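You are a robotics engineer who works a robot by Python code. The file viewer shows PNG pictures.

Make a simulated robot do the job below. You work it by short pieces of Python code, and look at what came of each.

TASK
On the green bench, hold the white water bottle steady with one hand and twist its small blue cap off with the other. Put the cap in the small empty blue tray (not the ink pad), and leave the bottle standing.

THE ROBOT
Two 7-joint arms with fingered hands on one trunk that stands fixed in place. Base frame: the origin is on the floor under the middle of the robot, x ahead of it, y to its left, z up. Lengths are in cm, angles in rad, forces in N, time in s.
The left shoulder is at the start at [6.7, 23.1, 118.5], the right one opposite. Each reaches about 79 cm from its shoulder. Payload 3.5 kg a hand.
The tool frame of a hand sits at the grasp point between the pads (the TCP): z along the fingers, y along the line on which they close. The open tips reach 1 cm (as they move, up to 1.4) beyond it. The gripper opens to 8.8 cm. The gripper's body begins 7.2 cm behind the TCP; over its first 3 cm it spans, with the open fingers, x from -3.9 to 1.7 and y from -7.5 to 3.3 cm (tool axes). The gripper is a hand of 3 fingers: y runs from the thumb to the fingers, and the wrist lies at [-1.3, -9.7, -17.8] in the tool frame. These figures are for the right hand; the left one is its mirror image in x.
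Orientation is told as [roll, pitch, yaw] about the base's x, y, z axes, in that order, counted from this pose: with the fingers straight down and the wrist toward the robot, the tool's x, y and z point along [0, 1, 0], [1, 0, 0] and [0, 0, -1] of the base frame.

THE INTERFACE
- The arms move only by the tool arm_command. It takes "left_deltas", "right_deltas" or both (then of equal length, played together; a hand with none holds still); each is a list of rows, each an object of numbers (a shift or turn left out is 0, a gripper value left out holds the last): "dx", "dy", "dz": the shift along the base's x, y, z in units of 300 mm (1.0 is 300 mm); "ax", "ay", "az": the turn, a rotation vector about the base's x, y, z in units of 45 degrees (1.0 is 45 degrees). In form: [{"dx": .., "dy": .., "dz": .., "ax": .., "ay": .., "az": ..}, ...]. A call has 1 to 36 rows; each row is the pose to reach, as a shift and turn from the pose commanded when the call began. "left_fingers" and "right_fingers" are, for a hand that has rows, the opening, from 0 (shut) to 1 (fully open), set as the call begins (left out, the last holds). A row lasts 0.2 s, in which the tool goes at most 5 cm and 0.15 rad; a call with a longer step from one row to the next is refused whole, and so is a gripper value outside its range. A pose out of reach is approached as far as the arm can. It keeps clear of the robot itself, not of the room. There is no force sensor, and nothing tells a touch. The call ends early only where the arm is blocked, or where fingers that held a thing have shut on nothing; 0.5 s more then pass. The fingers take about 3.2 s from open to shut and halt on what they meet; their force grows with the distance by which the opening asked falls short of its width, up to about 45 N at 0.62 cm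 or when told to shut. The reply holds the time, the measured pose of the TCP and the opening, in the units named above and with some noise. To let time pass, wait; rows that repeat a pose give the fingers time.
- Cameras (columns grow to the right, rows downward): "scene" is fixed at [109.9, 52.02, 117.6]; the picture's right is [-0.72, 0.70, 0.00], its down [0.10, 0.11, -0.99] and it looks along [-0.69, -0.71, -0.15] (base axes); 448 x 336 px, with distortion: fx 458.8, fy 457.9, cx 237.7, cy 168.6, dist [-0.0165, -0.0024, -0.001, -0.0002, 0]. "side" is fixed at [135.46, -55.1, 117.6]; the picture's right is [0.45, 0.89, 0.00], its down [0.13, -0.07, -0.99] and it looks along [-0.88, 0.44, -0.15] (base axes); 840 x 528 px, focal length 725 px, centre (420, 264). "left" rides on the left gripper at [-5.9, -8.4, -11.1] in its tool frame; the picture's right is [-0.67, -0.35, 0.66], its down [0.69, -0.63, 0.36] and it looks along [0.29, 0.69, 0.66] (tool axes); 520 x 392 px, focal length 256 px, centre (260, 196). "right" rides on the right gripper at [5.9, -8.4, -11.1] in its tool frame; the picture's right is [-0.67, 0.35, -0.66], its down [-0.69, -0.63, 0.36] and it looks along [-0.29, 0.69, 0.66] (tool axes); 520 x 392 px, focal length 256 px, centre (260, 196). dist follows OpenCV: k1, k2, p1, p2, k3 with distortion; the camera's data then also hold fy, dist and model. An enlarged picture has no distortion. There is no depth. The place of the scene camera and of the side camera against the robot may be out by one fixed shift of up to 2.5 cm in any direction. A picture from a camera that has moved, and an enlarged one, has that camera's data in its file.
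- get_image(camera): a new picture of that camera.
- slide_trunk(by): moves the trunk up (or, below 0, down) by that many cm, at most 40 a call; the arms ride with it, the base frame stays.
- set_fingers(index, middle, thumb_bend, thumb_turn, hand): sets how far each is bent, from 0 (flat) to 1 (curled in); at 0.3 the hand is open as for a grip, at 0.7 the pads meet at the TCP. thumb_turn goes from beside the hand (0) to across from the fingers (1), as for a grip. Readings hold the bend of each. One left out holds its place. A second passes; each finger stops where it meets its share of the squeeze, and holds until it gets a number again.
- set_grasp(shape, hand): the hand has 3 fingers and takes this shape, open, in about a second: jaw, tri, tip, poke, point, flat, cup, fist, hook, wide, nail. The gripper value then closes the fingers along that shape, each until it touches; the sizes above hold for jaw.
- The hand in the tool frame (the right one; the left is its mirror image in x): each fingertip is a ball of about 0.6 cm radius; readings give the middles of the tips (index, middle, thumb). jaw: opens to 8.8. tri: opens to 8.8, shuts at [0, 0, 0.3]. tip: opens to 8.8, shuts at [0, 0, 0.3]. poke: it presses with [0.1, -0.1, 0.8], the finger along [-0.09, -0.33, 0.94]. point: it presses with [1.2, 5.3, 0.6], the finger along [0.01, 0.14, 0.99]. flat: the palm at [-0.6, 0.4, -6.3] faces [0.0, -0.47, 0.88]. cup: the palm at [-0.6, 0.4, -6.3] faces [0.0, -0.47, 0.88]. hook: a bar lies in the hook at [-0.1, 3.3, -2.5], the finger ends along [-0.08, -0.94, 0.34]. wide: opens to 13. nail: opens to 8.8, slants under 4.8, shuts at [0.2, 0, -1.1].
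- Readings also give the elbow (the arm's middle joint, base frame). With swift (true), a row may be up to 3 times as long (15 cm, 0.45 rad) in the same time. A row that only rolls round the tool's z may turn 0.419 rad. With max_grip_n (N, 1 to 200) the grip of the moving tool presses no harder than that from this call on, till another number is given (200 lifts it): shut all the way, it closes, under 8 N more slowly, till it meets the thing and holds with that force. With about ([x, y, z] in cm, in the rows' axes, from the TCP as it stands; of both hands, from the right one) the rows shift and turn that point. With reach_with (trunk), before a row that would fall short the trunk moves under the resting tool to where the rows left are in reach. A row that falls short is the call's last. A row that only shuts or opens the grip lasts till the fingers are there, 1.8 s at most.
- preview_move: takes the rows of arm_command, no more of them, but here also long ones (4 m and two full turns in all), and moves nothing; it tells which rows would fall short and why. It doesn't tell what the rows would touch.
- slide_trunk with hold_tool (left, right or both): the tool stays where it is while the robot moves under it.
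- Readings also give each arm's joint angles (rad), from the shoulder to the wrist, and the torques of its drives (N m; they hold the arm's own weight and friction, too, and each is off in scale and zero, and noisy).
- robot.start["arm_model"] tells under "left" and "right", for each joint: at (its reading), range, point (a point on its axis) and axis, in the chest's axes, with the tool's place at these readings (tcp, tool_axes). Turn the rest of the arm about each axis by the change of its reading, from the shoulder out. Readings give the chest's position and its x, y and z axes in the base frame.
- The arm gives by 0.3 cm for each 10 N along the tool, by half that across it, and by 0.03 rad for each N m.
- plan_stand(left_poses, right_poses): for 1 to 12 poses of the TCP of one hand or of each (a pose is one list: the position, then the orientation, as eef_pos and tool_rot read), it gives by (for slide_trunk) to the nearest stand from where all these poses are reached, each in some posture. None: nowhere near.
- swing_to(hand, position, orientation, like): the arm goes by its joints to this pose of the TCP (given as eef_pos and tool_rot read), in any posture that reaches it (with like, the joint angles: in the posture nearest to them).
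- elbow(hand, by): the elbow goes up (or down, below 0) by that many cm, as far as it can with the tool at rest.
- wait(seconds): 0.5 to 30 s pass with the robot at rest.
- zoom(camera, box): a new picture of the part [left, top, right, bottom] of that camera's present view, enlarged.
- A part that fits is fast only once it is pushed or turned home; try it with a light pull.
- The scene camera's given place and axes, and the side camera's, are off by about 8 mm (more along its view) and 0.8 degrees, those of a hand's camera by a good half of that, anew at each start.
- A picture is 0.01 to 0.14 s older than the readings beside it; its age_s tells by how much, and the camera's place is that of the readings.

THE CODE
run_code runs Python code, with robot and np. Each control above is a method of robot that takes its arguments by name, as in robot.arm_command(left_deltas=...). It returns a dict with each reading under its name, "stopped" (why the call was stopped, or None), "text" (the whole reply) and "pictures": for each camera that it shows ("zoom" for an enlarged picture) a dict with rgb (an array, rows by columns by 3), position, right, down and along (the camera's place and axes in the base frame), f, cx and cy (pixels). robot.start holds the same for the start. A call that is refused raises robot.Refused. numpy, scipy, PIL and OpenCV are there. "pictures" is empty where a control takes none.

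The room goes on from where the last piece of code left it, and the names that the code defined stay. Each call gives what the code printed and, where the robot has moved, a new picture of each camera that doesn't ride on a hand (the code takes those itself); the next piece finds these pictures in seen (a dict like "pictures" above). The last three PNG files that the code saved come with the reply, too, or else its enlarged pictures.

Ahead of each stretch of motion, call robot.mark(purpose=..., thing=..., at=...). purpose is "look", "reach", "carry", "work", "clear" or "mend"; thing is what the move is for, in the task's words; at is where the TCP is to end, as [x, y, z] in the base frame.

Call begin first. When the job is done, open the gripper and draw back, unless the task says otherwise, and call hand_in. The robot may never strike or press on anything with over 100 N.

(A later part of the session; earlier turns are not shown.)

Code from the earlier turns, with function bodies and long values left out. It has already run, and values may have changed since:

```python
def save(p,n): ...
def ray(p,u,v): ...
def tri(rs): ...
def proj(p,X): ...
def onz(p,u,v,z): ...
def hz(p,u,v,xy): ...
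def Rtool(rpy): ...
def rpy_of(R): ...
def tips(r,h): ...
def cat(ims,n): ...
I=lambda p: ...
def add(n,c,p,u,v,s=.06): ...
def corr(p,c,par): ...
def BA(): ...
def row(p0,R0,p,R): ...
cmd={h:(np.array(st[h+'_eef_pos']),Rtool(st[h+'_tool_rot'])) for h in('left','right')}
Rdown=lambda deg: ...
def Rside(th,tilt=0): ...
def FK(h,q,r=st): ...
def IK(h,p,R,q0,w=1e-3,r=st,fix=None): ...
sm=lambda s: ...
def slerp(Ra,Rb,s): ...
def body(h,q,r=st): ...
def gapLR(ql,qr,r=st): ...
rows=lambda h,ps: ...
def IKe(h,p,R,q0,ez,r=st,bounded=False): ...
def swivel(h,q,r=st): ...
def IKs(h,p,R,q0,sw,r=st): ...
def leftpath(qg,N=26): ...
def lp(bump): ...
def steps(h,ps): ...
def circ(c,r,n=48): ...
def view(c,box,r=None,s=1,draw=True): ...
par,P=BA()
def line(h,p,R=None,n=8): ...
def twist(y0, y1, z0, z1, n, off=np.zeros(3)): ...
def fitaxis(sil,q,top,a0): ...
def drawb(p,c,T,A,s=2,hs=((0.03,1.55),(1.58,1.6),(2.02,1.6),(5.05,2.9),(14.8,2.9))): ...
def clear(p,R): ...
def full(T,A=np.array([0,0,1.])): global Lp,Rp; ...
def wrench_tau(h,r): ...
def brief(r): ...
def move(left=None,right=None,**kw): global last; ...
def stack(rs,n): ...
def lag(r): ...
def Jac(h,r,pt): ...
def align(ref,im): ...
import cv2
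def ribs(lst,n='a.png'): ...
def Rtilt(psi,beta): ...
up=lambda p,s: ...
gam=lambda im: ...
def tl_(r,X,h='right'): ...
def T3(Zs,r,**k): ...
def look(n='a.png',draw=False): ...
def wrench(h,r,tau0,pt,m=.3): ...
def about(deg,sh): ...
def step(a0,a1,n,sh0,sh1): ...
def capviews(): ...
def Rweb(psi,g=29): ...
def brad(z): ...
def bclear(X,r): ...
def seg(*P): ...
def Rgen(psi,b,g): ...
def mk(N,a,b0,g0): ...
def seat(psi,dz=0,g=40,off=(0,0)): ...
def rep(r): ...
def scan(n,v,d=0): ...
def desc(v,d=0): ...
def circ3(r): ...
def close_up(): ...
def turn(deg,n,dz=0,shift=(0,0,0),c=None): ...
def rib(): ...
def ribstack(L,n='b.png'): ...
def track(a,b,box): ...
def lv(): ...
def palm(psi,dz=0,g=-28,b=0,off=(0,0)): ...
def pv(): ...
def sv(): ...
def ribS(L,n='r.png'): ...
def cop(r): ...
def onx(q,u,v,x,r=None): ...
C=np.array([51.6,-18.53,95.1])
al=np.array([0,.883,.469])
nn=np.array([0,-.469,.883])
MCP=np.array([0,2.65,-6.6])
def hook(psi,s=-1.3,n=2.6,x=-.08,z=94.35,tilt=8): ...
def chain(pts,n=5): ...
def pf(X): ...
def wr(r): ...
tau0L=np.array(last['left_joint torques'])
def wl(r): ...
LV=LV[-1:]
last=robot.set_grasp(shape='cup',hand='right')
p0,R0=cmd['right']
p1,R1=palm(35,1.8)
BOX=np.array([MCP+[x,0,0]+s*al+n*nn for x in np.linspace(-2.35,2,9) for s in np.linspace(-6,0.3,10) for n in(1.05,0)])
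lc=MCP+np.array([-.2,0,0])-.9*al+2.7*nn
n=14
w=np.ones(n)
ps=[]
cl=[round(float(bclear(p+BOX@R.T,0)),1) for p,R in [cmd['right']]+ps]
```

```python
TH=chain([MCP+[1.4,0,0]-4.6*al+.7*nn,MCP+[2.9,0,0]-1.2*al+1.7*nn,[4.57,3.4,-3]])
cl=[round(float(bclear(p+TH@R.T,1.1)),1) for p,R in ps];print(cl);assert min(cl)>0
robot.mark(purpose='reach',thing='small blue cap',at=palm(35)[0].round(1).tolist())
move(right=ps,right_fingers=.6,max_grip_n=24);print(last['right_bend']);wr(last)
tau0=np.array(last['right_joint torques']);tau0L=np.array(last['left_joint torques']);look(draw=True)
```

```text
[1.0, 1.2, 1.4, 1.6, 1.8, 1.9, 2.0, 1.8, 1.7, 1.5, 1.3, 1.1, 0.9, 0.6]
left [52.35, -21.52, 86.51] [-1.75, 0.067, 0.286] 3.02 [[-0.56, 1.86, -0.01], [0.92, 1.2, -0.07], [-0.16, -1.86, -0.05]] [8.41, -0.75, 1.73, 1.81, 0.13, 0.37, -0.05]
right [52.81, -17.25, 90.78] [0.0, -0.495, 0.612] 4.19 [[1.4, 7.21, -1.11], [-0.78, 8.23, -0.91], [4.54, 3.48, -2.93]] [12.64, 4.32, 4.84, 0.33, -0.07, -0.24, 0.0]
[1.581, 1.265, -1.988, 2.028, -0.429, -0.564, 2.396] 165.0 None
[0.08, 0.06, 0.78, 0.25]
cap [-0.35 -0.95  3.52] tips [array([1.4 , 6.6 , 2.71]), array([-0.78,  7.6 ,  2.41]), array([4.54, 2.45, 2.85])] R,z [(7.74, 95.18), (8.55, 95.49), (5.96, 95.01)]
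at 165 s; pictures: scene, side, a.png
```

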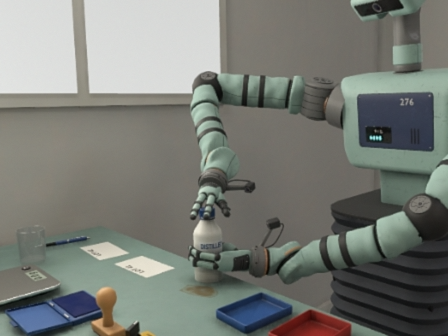

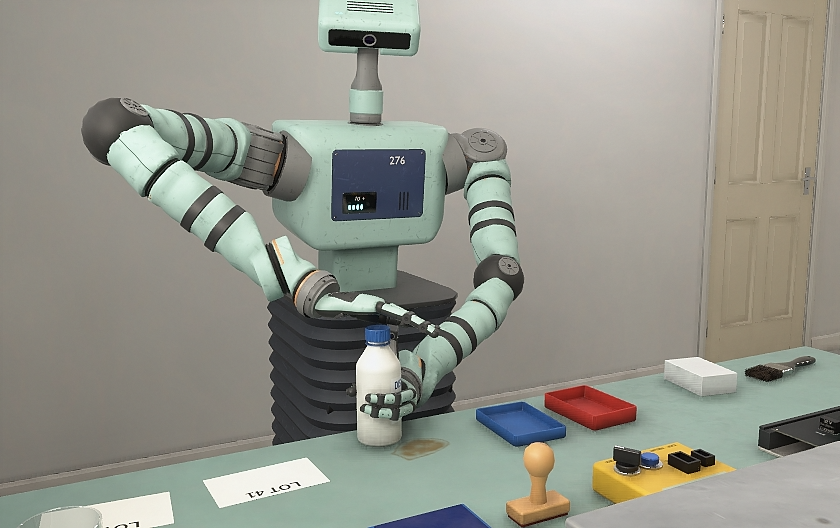

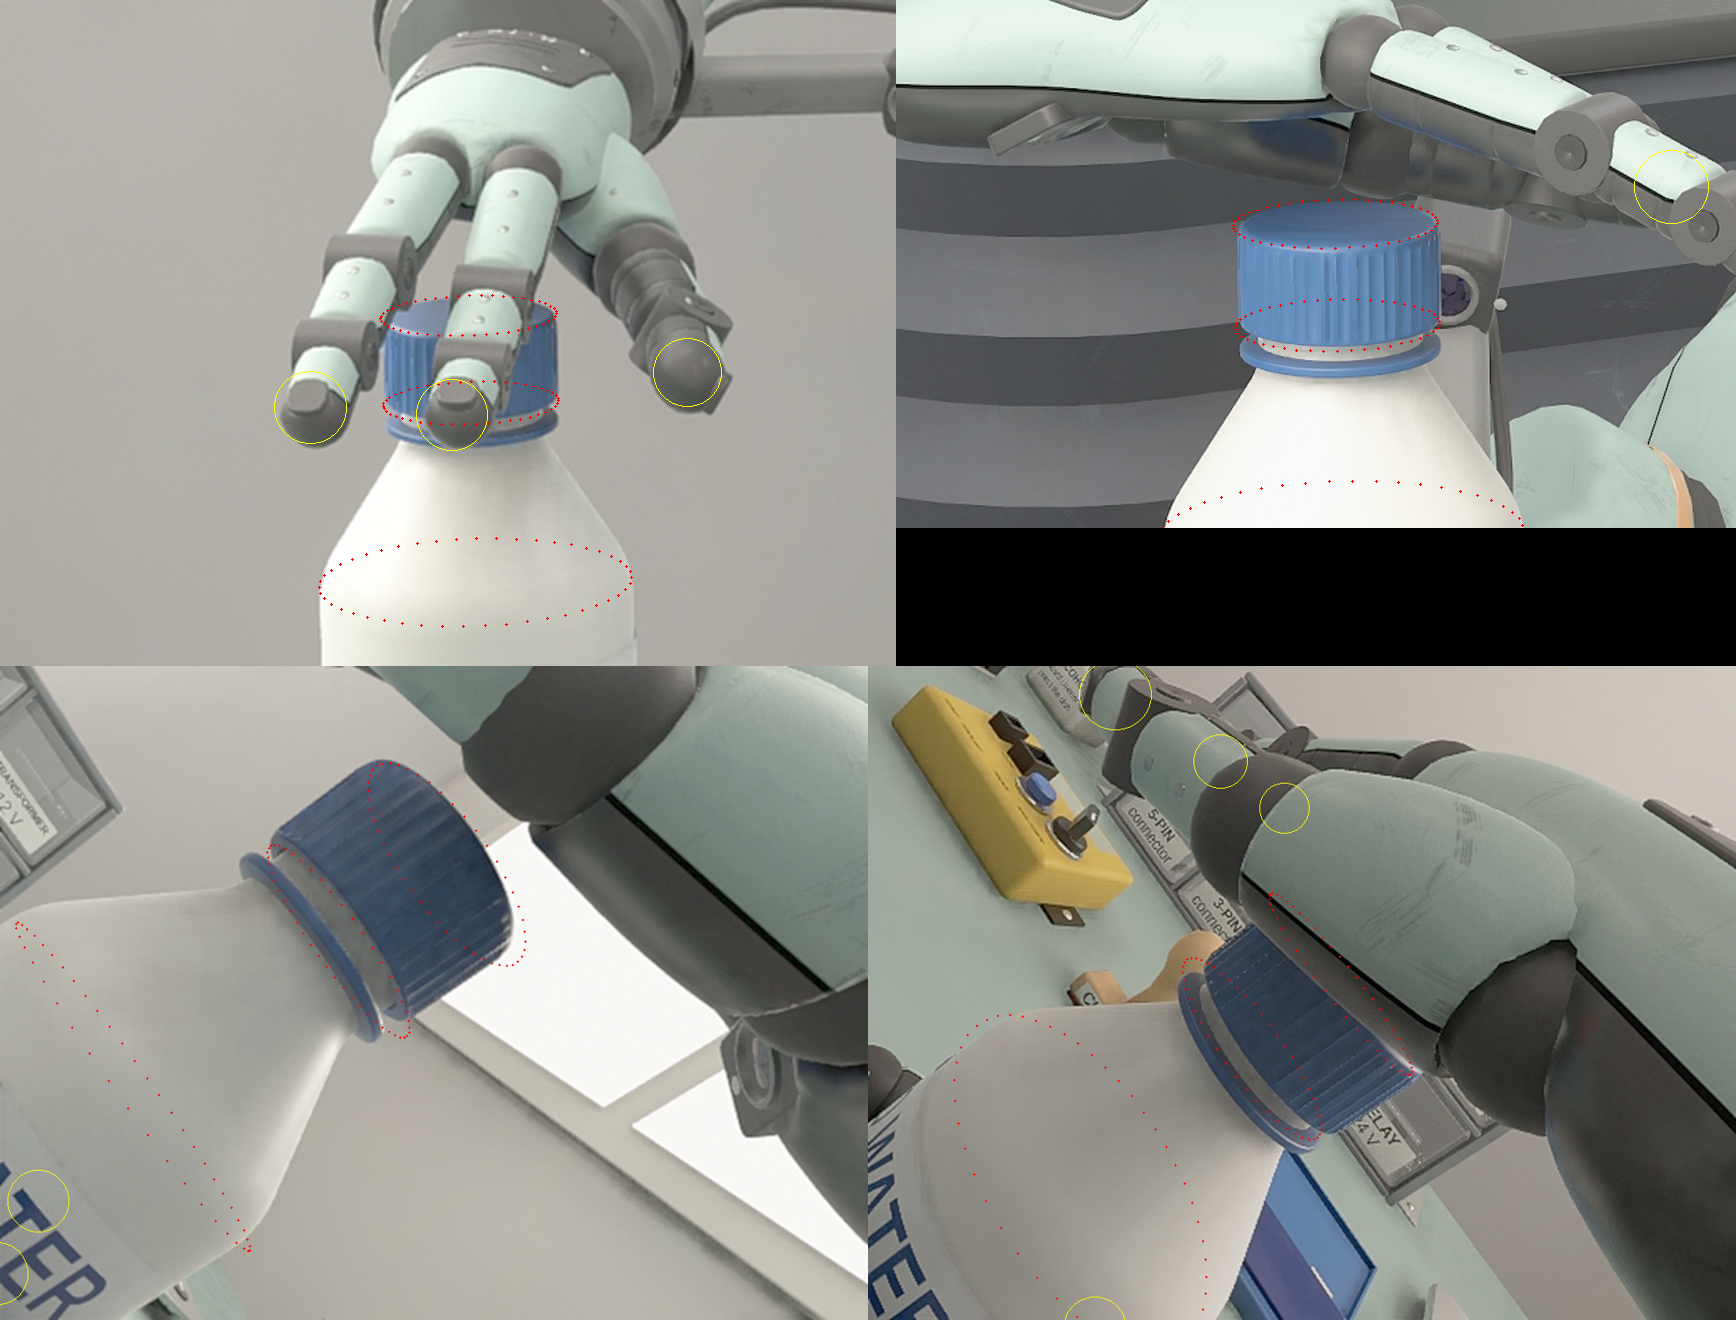

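```python
locP=MCP+np.array([-.1,0,0])-.75*al+.8*nn
S=[sv()]
robot.mark(purpose='work',thing='small blue cap',at=palm(60)[0].round(1).tolist())
ps=[palm(35,dz,b=1.5*u,off=(0,.3*u)) for dz,u in((1.4,0),(.8,0),(.2,0),(-.4,.2),(-1,.5),(-1.6,.8),(-2.1,1))]
move(right=ps,right_fingers=0);wr(last);rep(last);S.append(sv());look()
```

```text
left [52.53, -21.46, 86.36] [-1.746, 0.06, 0.282] 3.03 [[-0.56, 1.86, -0.01], [0.92, 1.2, -0.07], [-0.32, -1.84, -0.11]] [10.51, 1.36, 4.11, 0.96, 0.53, -0.27, 0.13]
right [53.09, -17.31, 89.04] [0.015, -0.496, 0.606] 0.24 [[1.32, 5.86, -0.23], [-0.81, 2.91, 0.8], [3.78, 3.85, -3.23]] [7.29, 4.76, 1.41, 0.78, 0.15, 0.82, -0.04]
[1.489, 1.246, -1.916, 1.976, -0.487, -0.536, 2.41] 167.1 stopped in row 7 (right hand): the arm was blocked; the commanded pose is now the measured one
cap [-0.07 -1.12  1.78] tips [array([1.32, 5.82, 4.12]), array([-0.81,  3.7 ,  6.41]), array([3.78, 2.64, 2.41])] R,z [(7.11, 92.05), (4.91, 89.71), (5.39, 93.76)]
wrench [-4.2  -4.27 -6.37  0.23  0.15  0.51] [2.4  2.14 1.92 0.2  0.19 0.34] cap in tool [-0.06  1.2  -6.24] defl [ 0.16 -0.03  2.31] [-0.4 -0.8  0.1]
dtau [-5.35  0.44 -3.43  0.45  0.22  1.06 -0.04] L [ 2.1   2.11  2.38 -0.85  0.4  -0.64  0.18]
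at 167 s; pictures: scene, side, a.png
```

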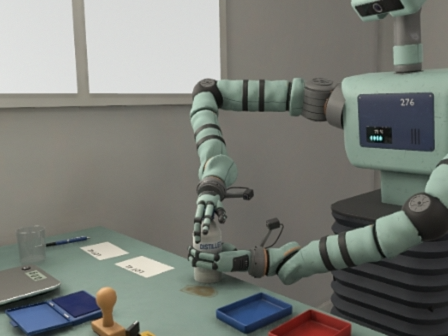

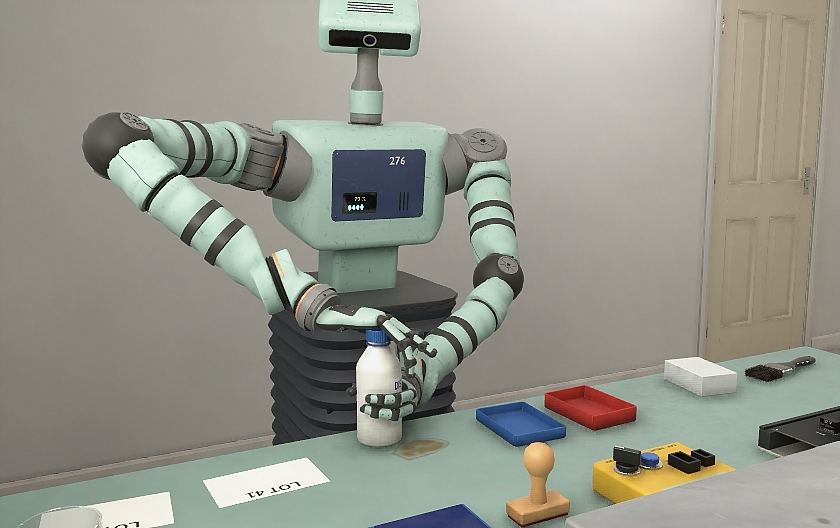

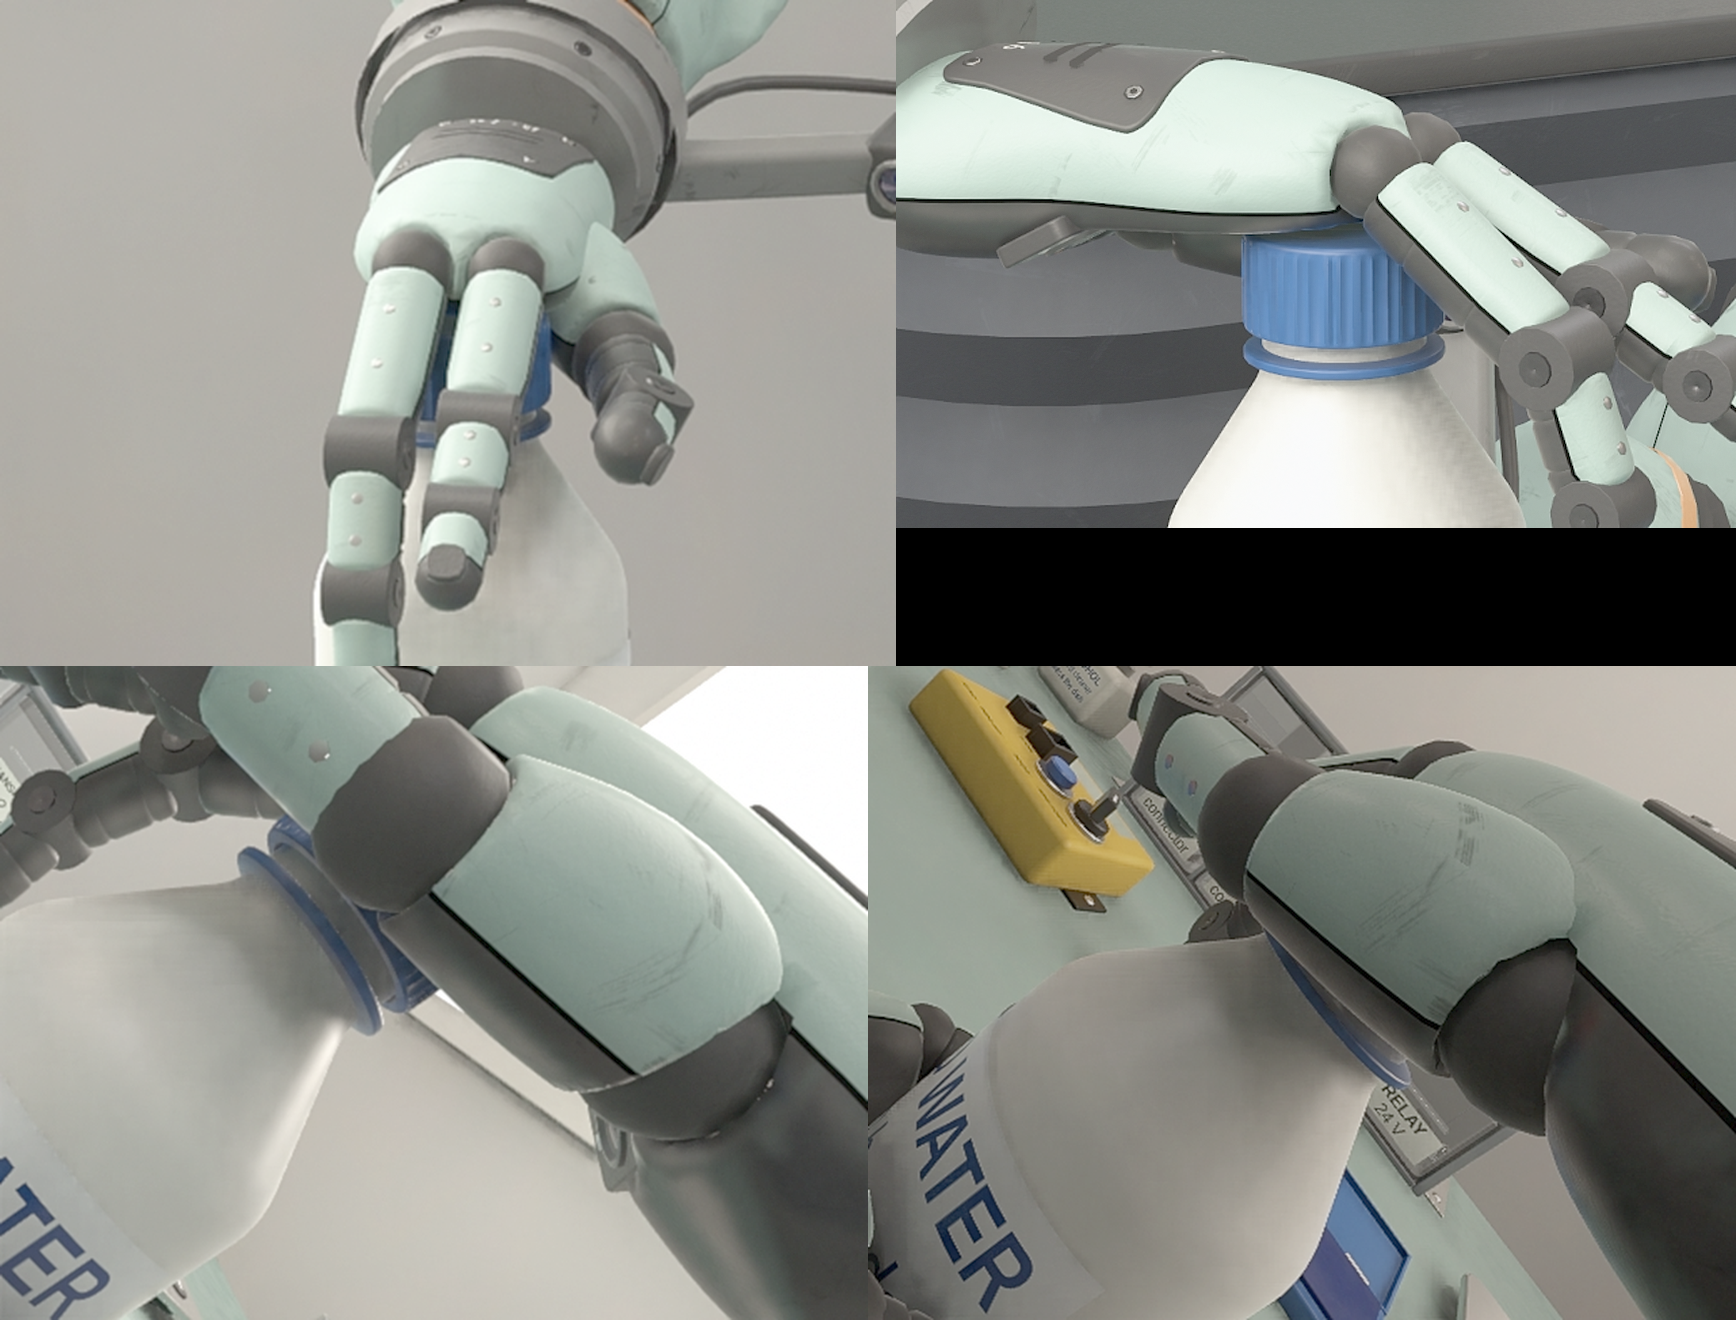

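```python
def resync(h='right'):cmd[h]=(np.array(last[h+'_eef_pos'],float),Rtool(last[h+'_tool_rot']))
resync();print(last['text'][:400])
p,R=cmd['right'];S=[sv()]
move(right=line('right',p+Rdown(35)@np.array([0,.1,1.35]),n=3));wr(last);rep(last);S.append(sv())
if last['stopped']:resync()
else:
    for d,n in((6,1),(9,2)):
        move(right=turn(d,n));wr(last);rep(last);S.append(sv())
        if last['stopped']:resync();break
ribS(S);look()
```

```text
time_s: 167.1
left_eef_pos: [52.53, -21.46, 86.36]
left_tool_rot: [-1.746, 0.06, 0.282]
left_finger_gap: 3.03
left_shape: jaw
left_bend: [0.61, 0.67, 0.55, 0.99]
left_fingertips: [[-0.56, 1.86, -0.01], [0.92, 1.2, -0.07], [-0.32, -1.84, -0.11]]
left_joint angles: [0.951, -0.054, -1.323, 0.883, -1.162, -0.848, -2.046]
left_joint torques: [10.51, 1.36, 4.11, 0.96, 0.53, -0.27, 0.13]
left_elbow: [26.
left [52.48, -21.45, 86.41] [-1.752, 0.061, 0.279] 3.02 [[-0.56, 1.86, -0.01], [0.92, 1.2, -0.07], [-0.19, -1.77, -0.08]] [11.57, -0.26, 3.59, 2.83, -0.14, -0.63, 0.04]
right [53.37, -17.09, 89.0] [0.008, -0.505, 0.609] 0.0 [[0.85, 2.29, 0.11], [-0.86, 1.1, 0.24], [3.78, 3.85, -3.23]] [-7.3, 1.16, -10.97, -0.02, 1.19, 4.19, -0.56]
[1.47, 1.232, -1.899, 1.955, -0.499, -0.534, 2.41] 168.2 None
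cap [-0.12 -1.43  1.71] tips [array([0.85, 2.83, 6.09]), array([-0.86,  1.84,  6.77]), array([3.78, 2.64, 2.41])] R,z [(4.45, 90.02), (3.43, 89.32), (5.65, 93.72)]
wrench [ -1.73  -6.69 -39.27   0.39   0.46   1.83] [2.41 2.12 1.92 0.2  0.19 0.34] cap in tool [-0.12  0.96 -6.44] defl [0.2  0.16 1.31] [ 0.  -0.6 -0. ]
dtau [-19.94  -3.16 -15.81  -0.35   1.26   4.43  -0.56] L [ 3.16  0.49  1.86  1.02 -0.27 -1.    0.09]
left [52.48, -21.44, 86.4] [-1.749, 0.06, 0.282] 3.02 [[-0.56, 1.86, -0.01], [0.92, 1.2, -0.07], [-0.19, -1.77, -0.08]] [11.31, -0.2, 3.69, 2.71, -0.11, -0.52, 0.05]
right [53.17, -16.88, 88.99] [0.01, -0.501, 0.707] 0.0 [[0.85, 2.29, 0.11], [-0.86, 0.98, 0.13], [3.78, 3.85, -3.23]] [-9.58, 0.03, -12.83, 0.84, 0.65, 5.45, -0.52]
[1.422, 1.248, -1.836, 1.908, -0.744, -0.382, 2.506] 169.0 None
cap [-0.18 -1.44  1.71] tips [array([0.85, 2.83, 6.09]), array([-0.86,  1.68,  6.73]), array([3.78, 2.64, 2.41])] R,z [(4.46, 90.0), (3.25, 89.34), (5.7, 93.71)]
wrench [ -4.05  -4.93 -43.26   0.23   0.8    1.76] [2.49 2.11 1.91 0.23 0.17 0.38] cap in tool [-0.17  0.95 -6.45] defl [0.14 0.22 1.3 ] [-0.  -0.4 -0.4]
dtau [-22.22  -4.29 -17.67   0.51   0.72   5.69  -0.52] L [ 2.9   0.55  1.96  0.9  -0.24 -0.89  0.1 ]
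left [52.49, -21.48, 86.51] [-1.755, 0.064, 0.284] 3.02 [[-0.56, 1.86, -0.01], [0.92, 1.2, -0.07], [-0.19, -1.77, -0.08]] [11.93, 0.63, 3.86, 2.37, -0.34, -1.5, 0.2]
right [53.07, -16.89, 88.93] [-0.003, -0.492, 0.871] 0.0 [[0.71, 1.38, -0.06], [-0.96, 0.9, 0.1], [3.78, 3.85, -3.23]] [-11.71, 13.32, -14.04, -8.13, -0.58, 5.26, -0.71]
[1.0, 1.236, -1.257, 1.815, -1.332, 0.073, 2.606] 169.8 None
cap [ 0.05 -1.43  1.67] tips [array([0.71, 1.95, 6.37]), array([-0.96,  1.6 ,  6.74]), array([3.78, 2.64, 2.41])] R,z [(3.45, 89.63), (3.21, 89.27), (5.52, 93.59)]
wrench [-13.32 -32.64 -35.76   0.17   0.73   2.05] [2.85 2.28 1.7  0.29 0.15 0.51] cap in tool [ 0.05  0.97 -6.48] defl [ 0.28 -0.    1.24] [-0.8 -0.5 -0.3]
dtau [-24.35   9.   -18.88  -8.46  -0.51   5.5   -0.71] L [ 3.52  1.38  2.13  0.56 -0.47 -1.87  0.25]
[0 0] [-4 -1] [-3 -2] [-18   0]
at 170 s; pictures: scene, side, r.png, a.png
```

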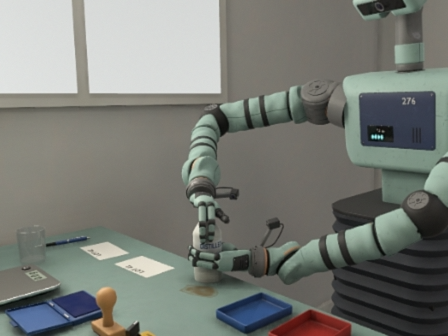

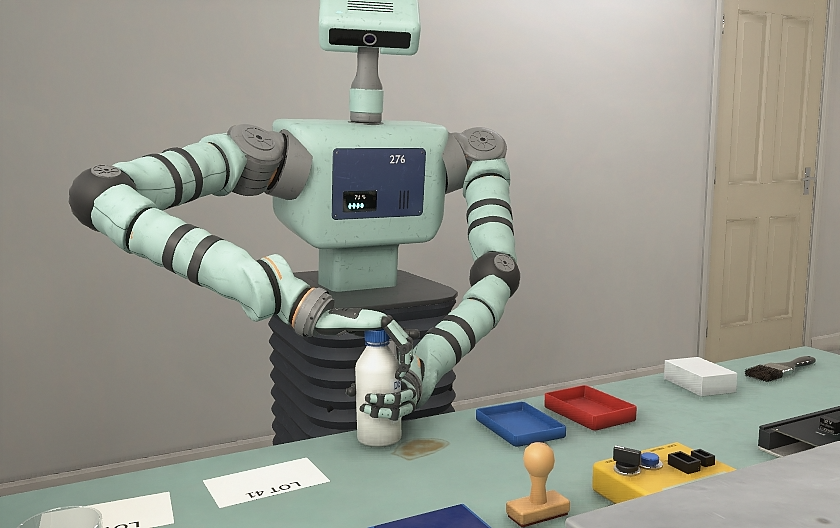

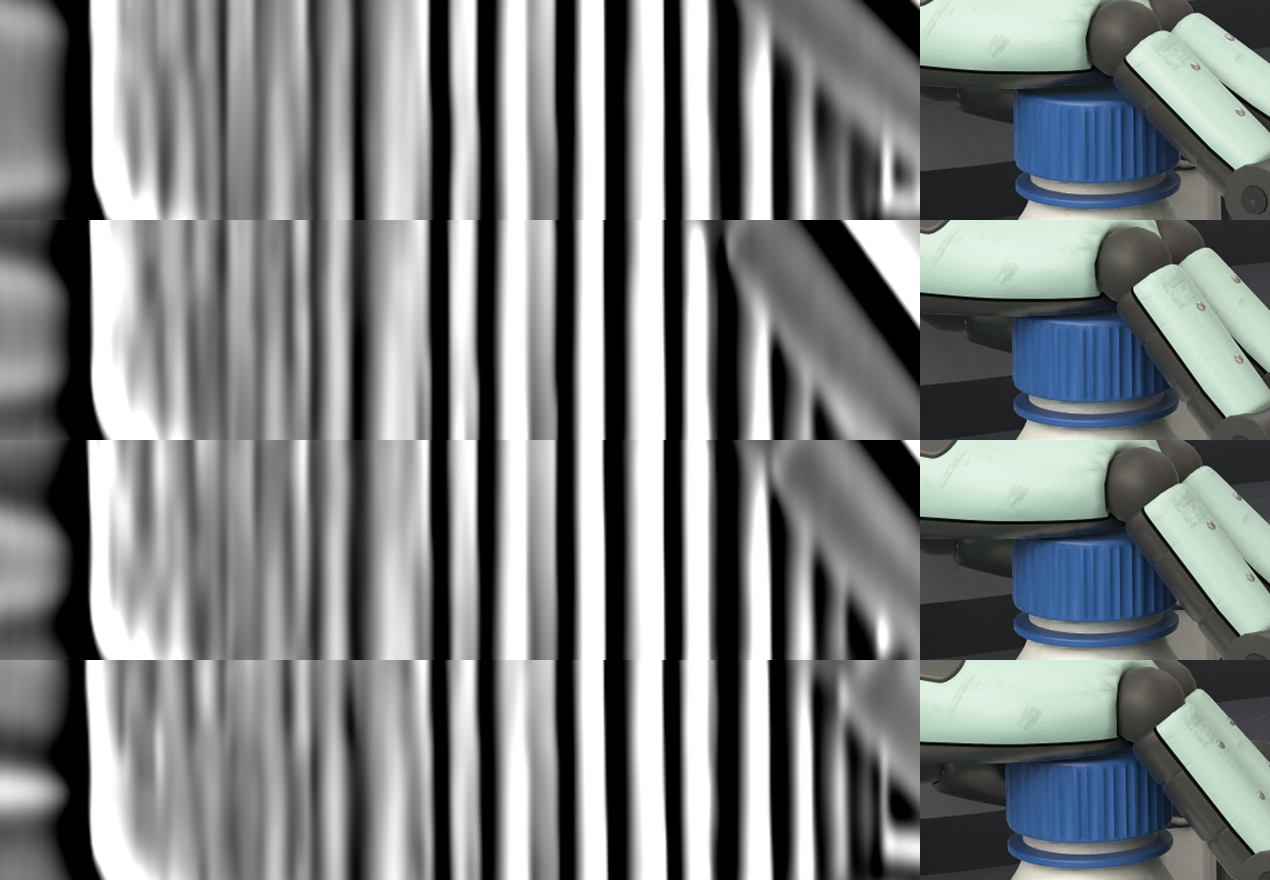

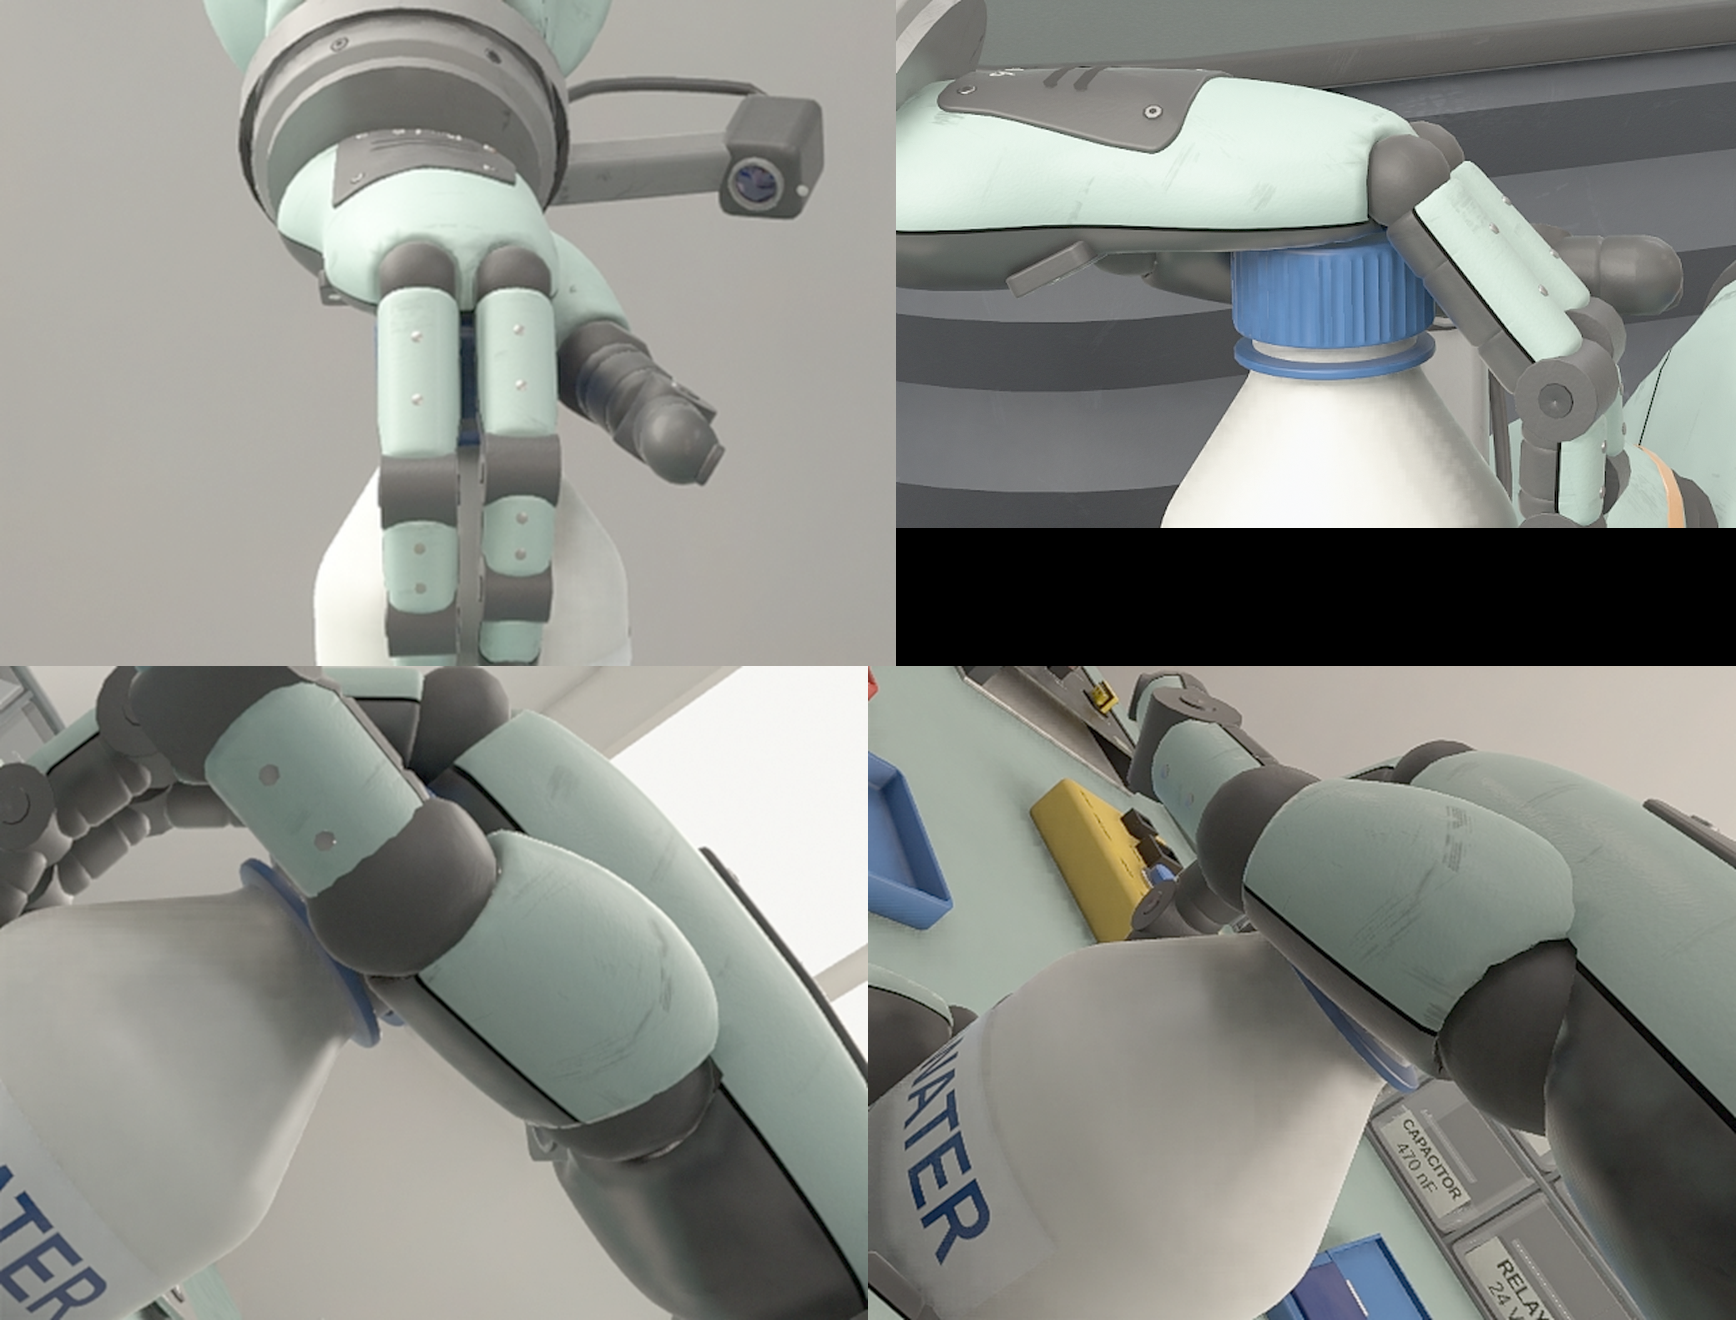

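```python
R1=Rweb(-42,2);p1=np.array([C[0],C[1],94.65])+Rdown(-42)@np.array([.2,0,0])+[0,-.05,0]
robot.mark(purpose='mend',thing='small blue cap',at=p1.round(1).tolist())
p0,R0=cmd['right'];move(right=line('right',p0+[0,0,2.6],n=4),right_fingers=1);print(last['right_bend'])
p0,R0=cmd['right'];q0=p0+R0@locP;q1=p1+R1@locP
n=15;ps=[];w=np.ones(n);w[[0,-1]]=.3;w[[1,-2]]=.7;ss=np.cumsum(w)/w.sum()
for i,s in enumerate(ss):
    R=Rweb(50-92*s,-28.4+30.4*s)
    q=q0+(q1-q0)*s;u=1-(1-(i+1)/n)**2.2;q[2]=q0[2]+(q1[2]-q0[2])*u;ps.append((q-R@locP,R))
print(steps('right',ps));pv_=robot.preview_move(right_deltas=rows('right',ps))['text'];print(pv_);assert pv_.startswith('every')
assert min(t[1] for t in last['right_fingertips'])>2
move(right=ps)
last=robot.set_grasp(shape='tri',hand='right');brief(last);print(tl_(last,C));look(draw=True)
```

```text
left [52.67, -21.43, 86.46] [-1.75, 0.061, 0.281] 3.02 [[-0.56, 1.86, -0.01], [0.92, 1.2, -0.07], [-0.28, -1.77, -0.06]] [9.81, -1.32, 2.46, 1.65, 0.04, 0.0, 0.05]
right [52.78, -16.59, 90.06] [0.017, -0.499, 0.865] 6.01 [[1.58, 8.35, -2.47], [-0.81, 9.33, -2.0], [4.55, 3.44, -2.9]] [12.15, 8.81, 5.95, 0.8, 0.06, -0.45, 0.06]
[1.105, 1.281, -1.372, 1.871, -1.311, 0.009, 2.684] 171.8 None
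[0.0, 0.0, 0.33, 0.24]
(np.float64(0.6169139229498751), 0.13007596944109065)
every row is in reach
right fingertips at the last pose, as now bent (base frame): [[59.0, -22.7, 96.6], [58.1, -25.2, 96.1], [57.3, -17.3, 97.2]]
left [52.63, -21.4, 86.46] [-1.75, 0.061, 0.281] 2.99 [[-0.56, 1.86, -0.01], [0.92, 1.2, -0.07], [-0.15, -1.72, -0.1]] [8.28, -0.48, 1.78, 1.65, 0.21, 0.45, -0.07]
right [51.64, -18.32, 94.32] [-0.001, 0.032, -0.734] 6.01 [[1.58, 8.35, -2.47], [-0.81, 9.33, -2.0], [4.55, 3.44, -2.9]] [14.58, 4.34, 4.21, -1.75, -0.27, -0.25, -0.01]
[2.093, 0.855, -2.142, 1.909, 1.684, -1.391, 2.651] 175.9 None
left [52.63, -21.39, 86.46] [-1.75, 0.061, 0.282] 2.99 [[-0.56, 1.86, -0.01], [0.9, 1.44, -0.01], [-0.15, -1.72, -0.1]] [8.73, -0.97, 1.65, 1.36, 0.2, 0.44, -0.05]
right [51.64, -18.32, 94.33] [0.001, 0.031, -0.735] 8.41 [[0.78, 5.12, 0.23], [-0.76, 5.09, 0.33], [0.58, -4.7, 0.19]] [15.09, 4.2, 4.37, -2.11, -0.18, -0.26, -0.05]
[2.093, 0.855, -2.142, 1.909, 1.682, -1.391, 2.651] 176.8 None
[-0.18  0.09 -0.77]
at 177 s; pictures: scene, side, a.png
```

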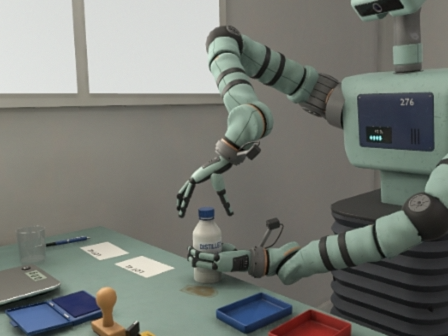

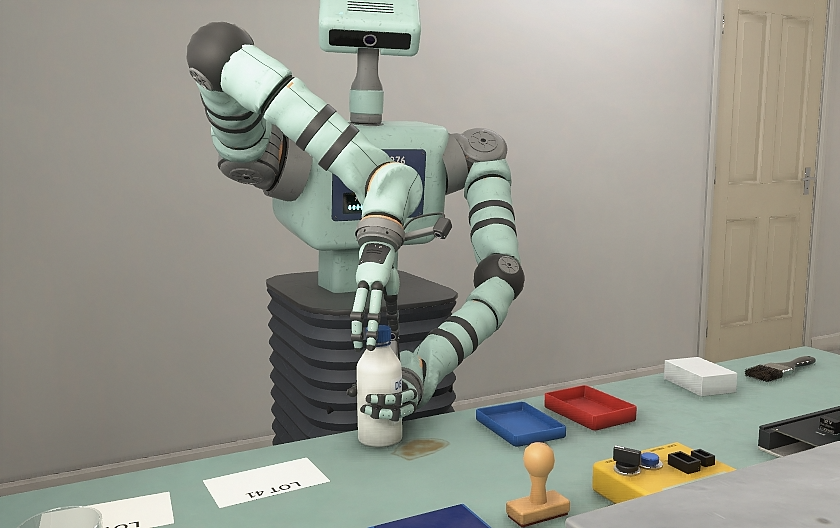

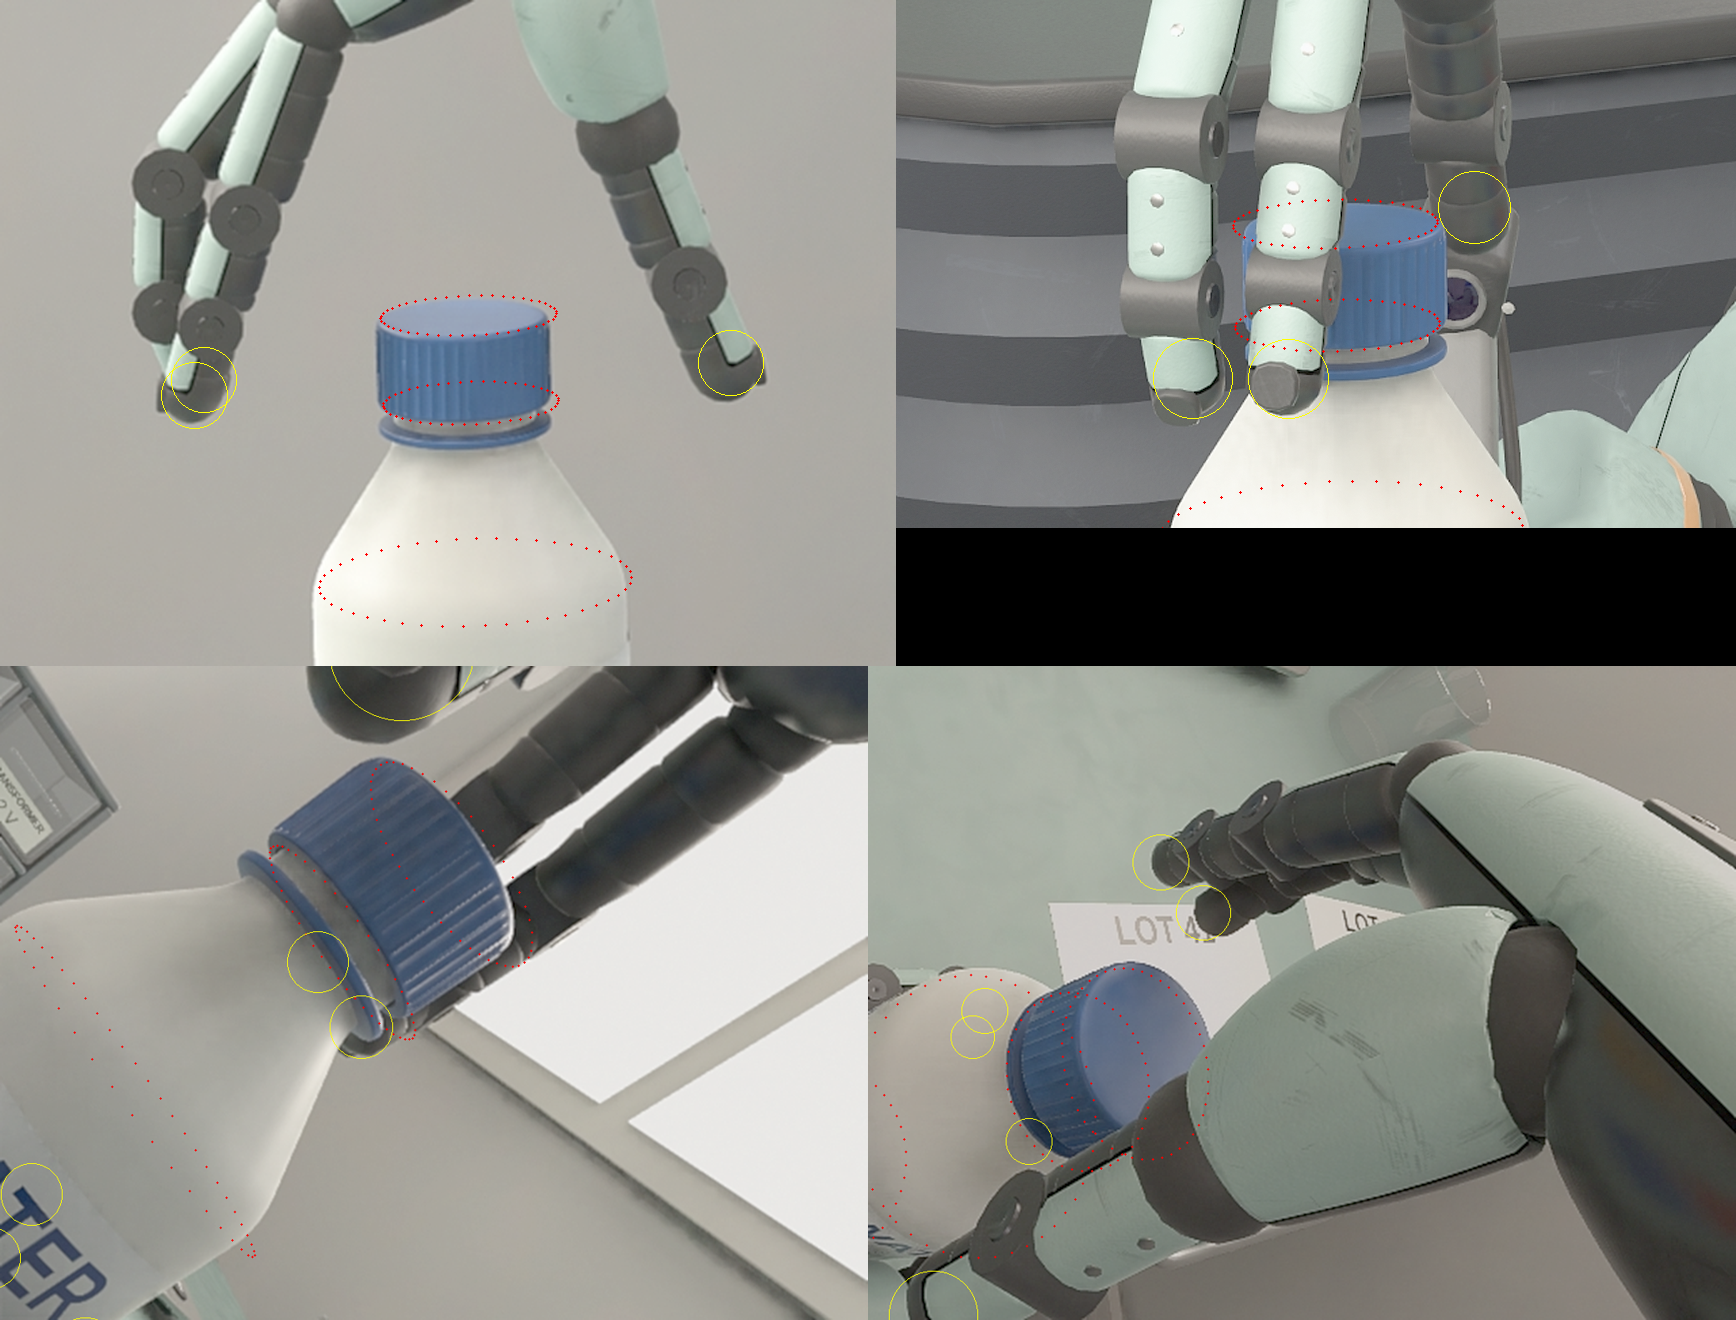

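```python
C=np.array([51.77,-18.50,95.1]);resync('left');cmd['right']=(cmd['right'][0]-[0,0,.47],cmd['right'][1])
def edges(cam,box,z=92.2):
    p=robot.zoom(camera=cam,box=box)['pictures']['zoom'];q=corr(p,cam,par);g=p['rgb'].astype(float)[:,:,1]
    u,v=proj(q,[C[0],C[1],z]);k=q['f']/((np.array([C[0],C[1],z])-q['position'])@q['along']);v=int(round(v))
    row=cv2.GaussianBlur(g,(0,0),1.0)[v-2:v+3].mean(0);d=np.gradient(row);out=[]
    for sgn in(1,-1):
        c0=int(u-sgn*1.9*k);w=int(.9*k);seg_=d[c0-w:c0+w]*sgn;i=int(np.argmax(seg_));i=min(max(i,2),len(seg_)-3);ww=np.maximum(seg_[i-2:i+3],0);out.append(c0-w+(ww@np.arange(i-2,i+3))/ww.sum())
    return ray(q,np.mean(out),v),(out[1]-out[0])/k
def capxy():
    (r1,w1),(r2,w2)=edges('scene',[186,205,230,238]),edges('side',[345,325,409,365])
    A=np.array([[r1[1][1],-r1[1][0]],[r2[1][1],-r2[1][0]]]);b=np.array([A[0]@r1[0][:2],A[1]@r2[0][:2]]);return np.linalg.solve(A,b),round(w1,2),round(w2,2)
XY0=capxy();print(XY0)
def st():
    xy,w1,w2=capxy();d=(xy-XY0[0])*1.2;c=tl_(last,[C[0]+d[0],C[1]+d[1],94.6]);x,_=wrench('right',last,tau0,np.array([C[0]+d[0],C[1]+d[1],94.6]),m=.1)
    Rd=Rdown(np.degrees(last['right_tool_rot'][2]));print('>> yaw',round(np.degrees(last['right_tool_rot'][2])),'cap',c[:2].round(2),'moved',(Rd.T@np.r_[d,0])[:2].round(2),w1,w2,'F',(Rd.T@x[:3]).round(1),'T',x[5].round(2),'tips',last['right_fingertips'],circ3(last))
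def mv(*a,**k):
    import io,contextlib
    with contextlib.redirect_stdout(io.StringIO()):move(*a,**k)
    if last['stopped']:print('STOP',last['stopped']);resync();resync('left')
    st()
tau0=np.array(last['right_joint torques']);tau0L=np.array(last['left_joint torques'])
p2=cmd['right'][0]+Rdown(-42)@np.array([.15,.12,-.45])
robot.mark(purpose='work',thing='small blue cap',at=p2.round(1).tolist())
mv(right=line('right',p2,n=2)+[(p2,cmd['right'][1])]*3,right_fingers=0,max_grip_n=26)
LV=[lv()];CU=[close_up()]
mv(right=turn(14,3,shift=(-.15,0,0)));LV.append(lv());CU.append(close_up())
mv(right=turn(7,1,shift=(-.1,0,0)));LV.append(lv());CU.append(close_up())
ribs(LV,'b.png');stack([[c_.resize((600,450)) for c_ in cu] for cu in CU],'a.png')
```

```text
(array([ 52.02, -18.17]), np.float64(3.4), np.float64(4.05))
>> yaw -42 cap [-0.23 -0.01] moved [0. 0.] 3.39 4.05 F [0.4 0.6 0.8] T -0.08 tips [[0.88, 2.61, 0.25], [-0.68, 2.84, 0.33], [-0.08, -3.44, 0.31]] (array([-0.35, -0.3 ]), 3.15)
>> yaw -28 cap [-0.09  0.01] moved [-0.1   0.02] 3.42 4.04 F [-1.4 -0.4 -0.8] T 0.09 tips [[0.83, 1.6, 0.23], [-0.74, 1.73, 0.32], [0.4, -1.76, 0.17]] (array([-0.09,  0.01]), 1.84)
>> yaw -21 cap [-0.19 -0.03] moved [-0.17  0.  ] 3.43 4.01 F [-1.7 -1.6 -1.5] T 0.28 tips [[0.8, 1.68, 0.43], [-0.92, 1.69, 0.3], [0.61, -1.71, 0.23]] (array([-0.07,  0.03]), 1.87)
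[ 0. -0.]
[0.88 0.89]
[1.72 1.77]
at 181 s; pictures: scene, side, b.png, a.png
```

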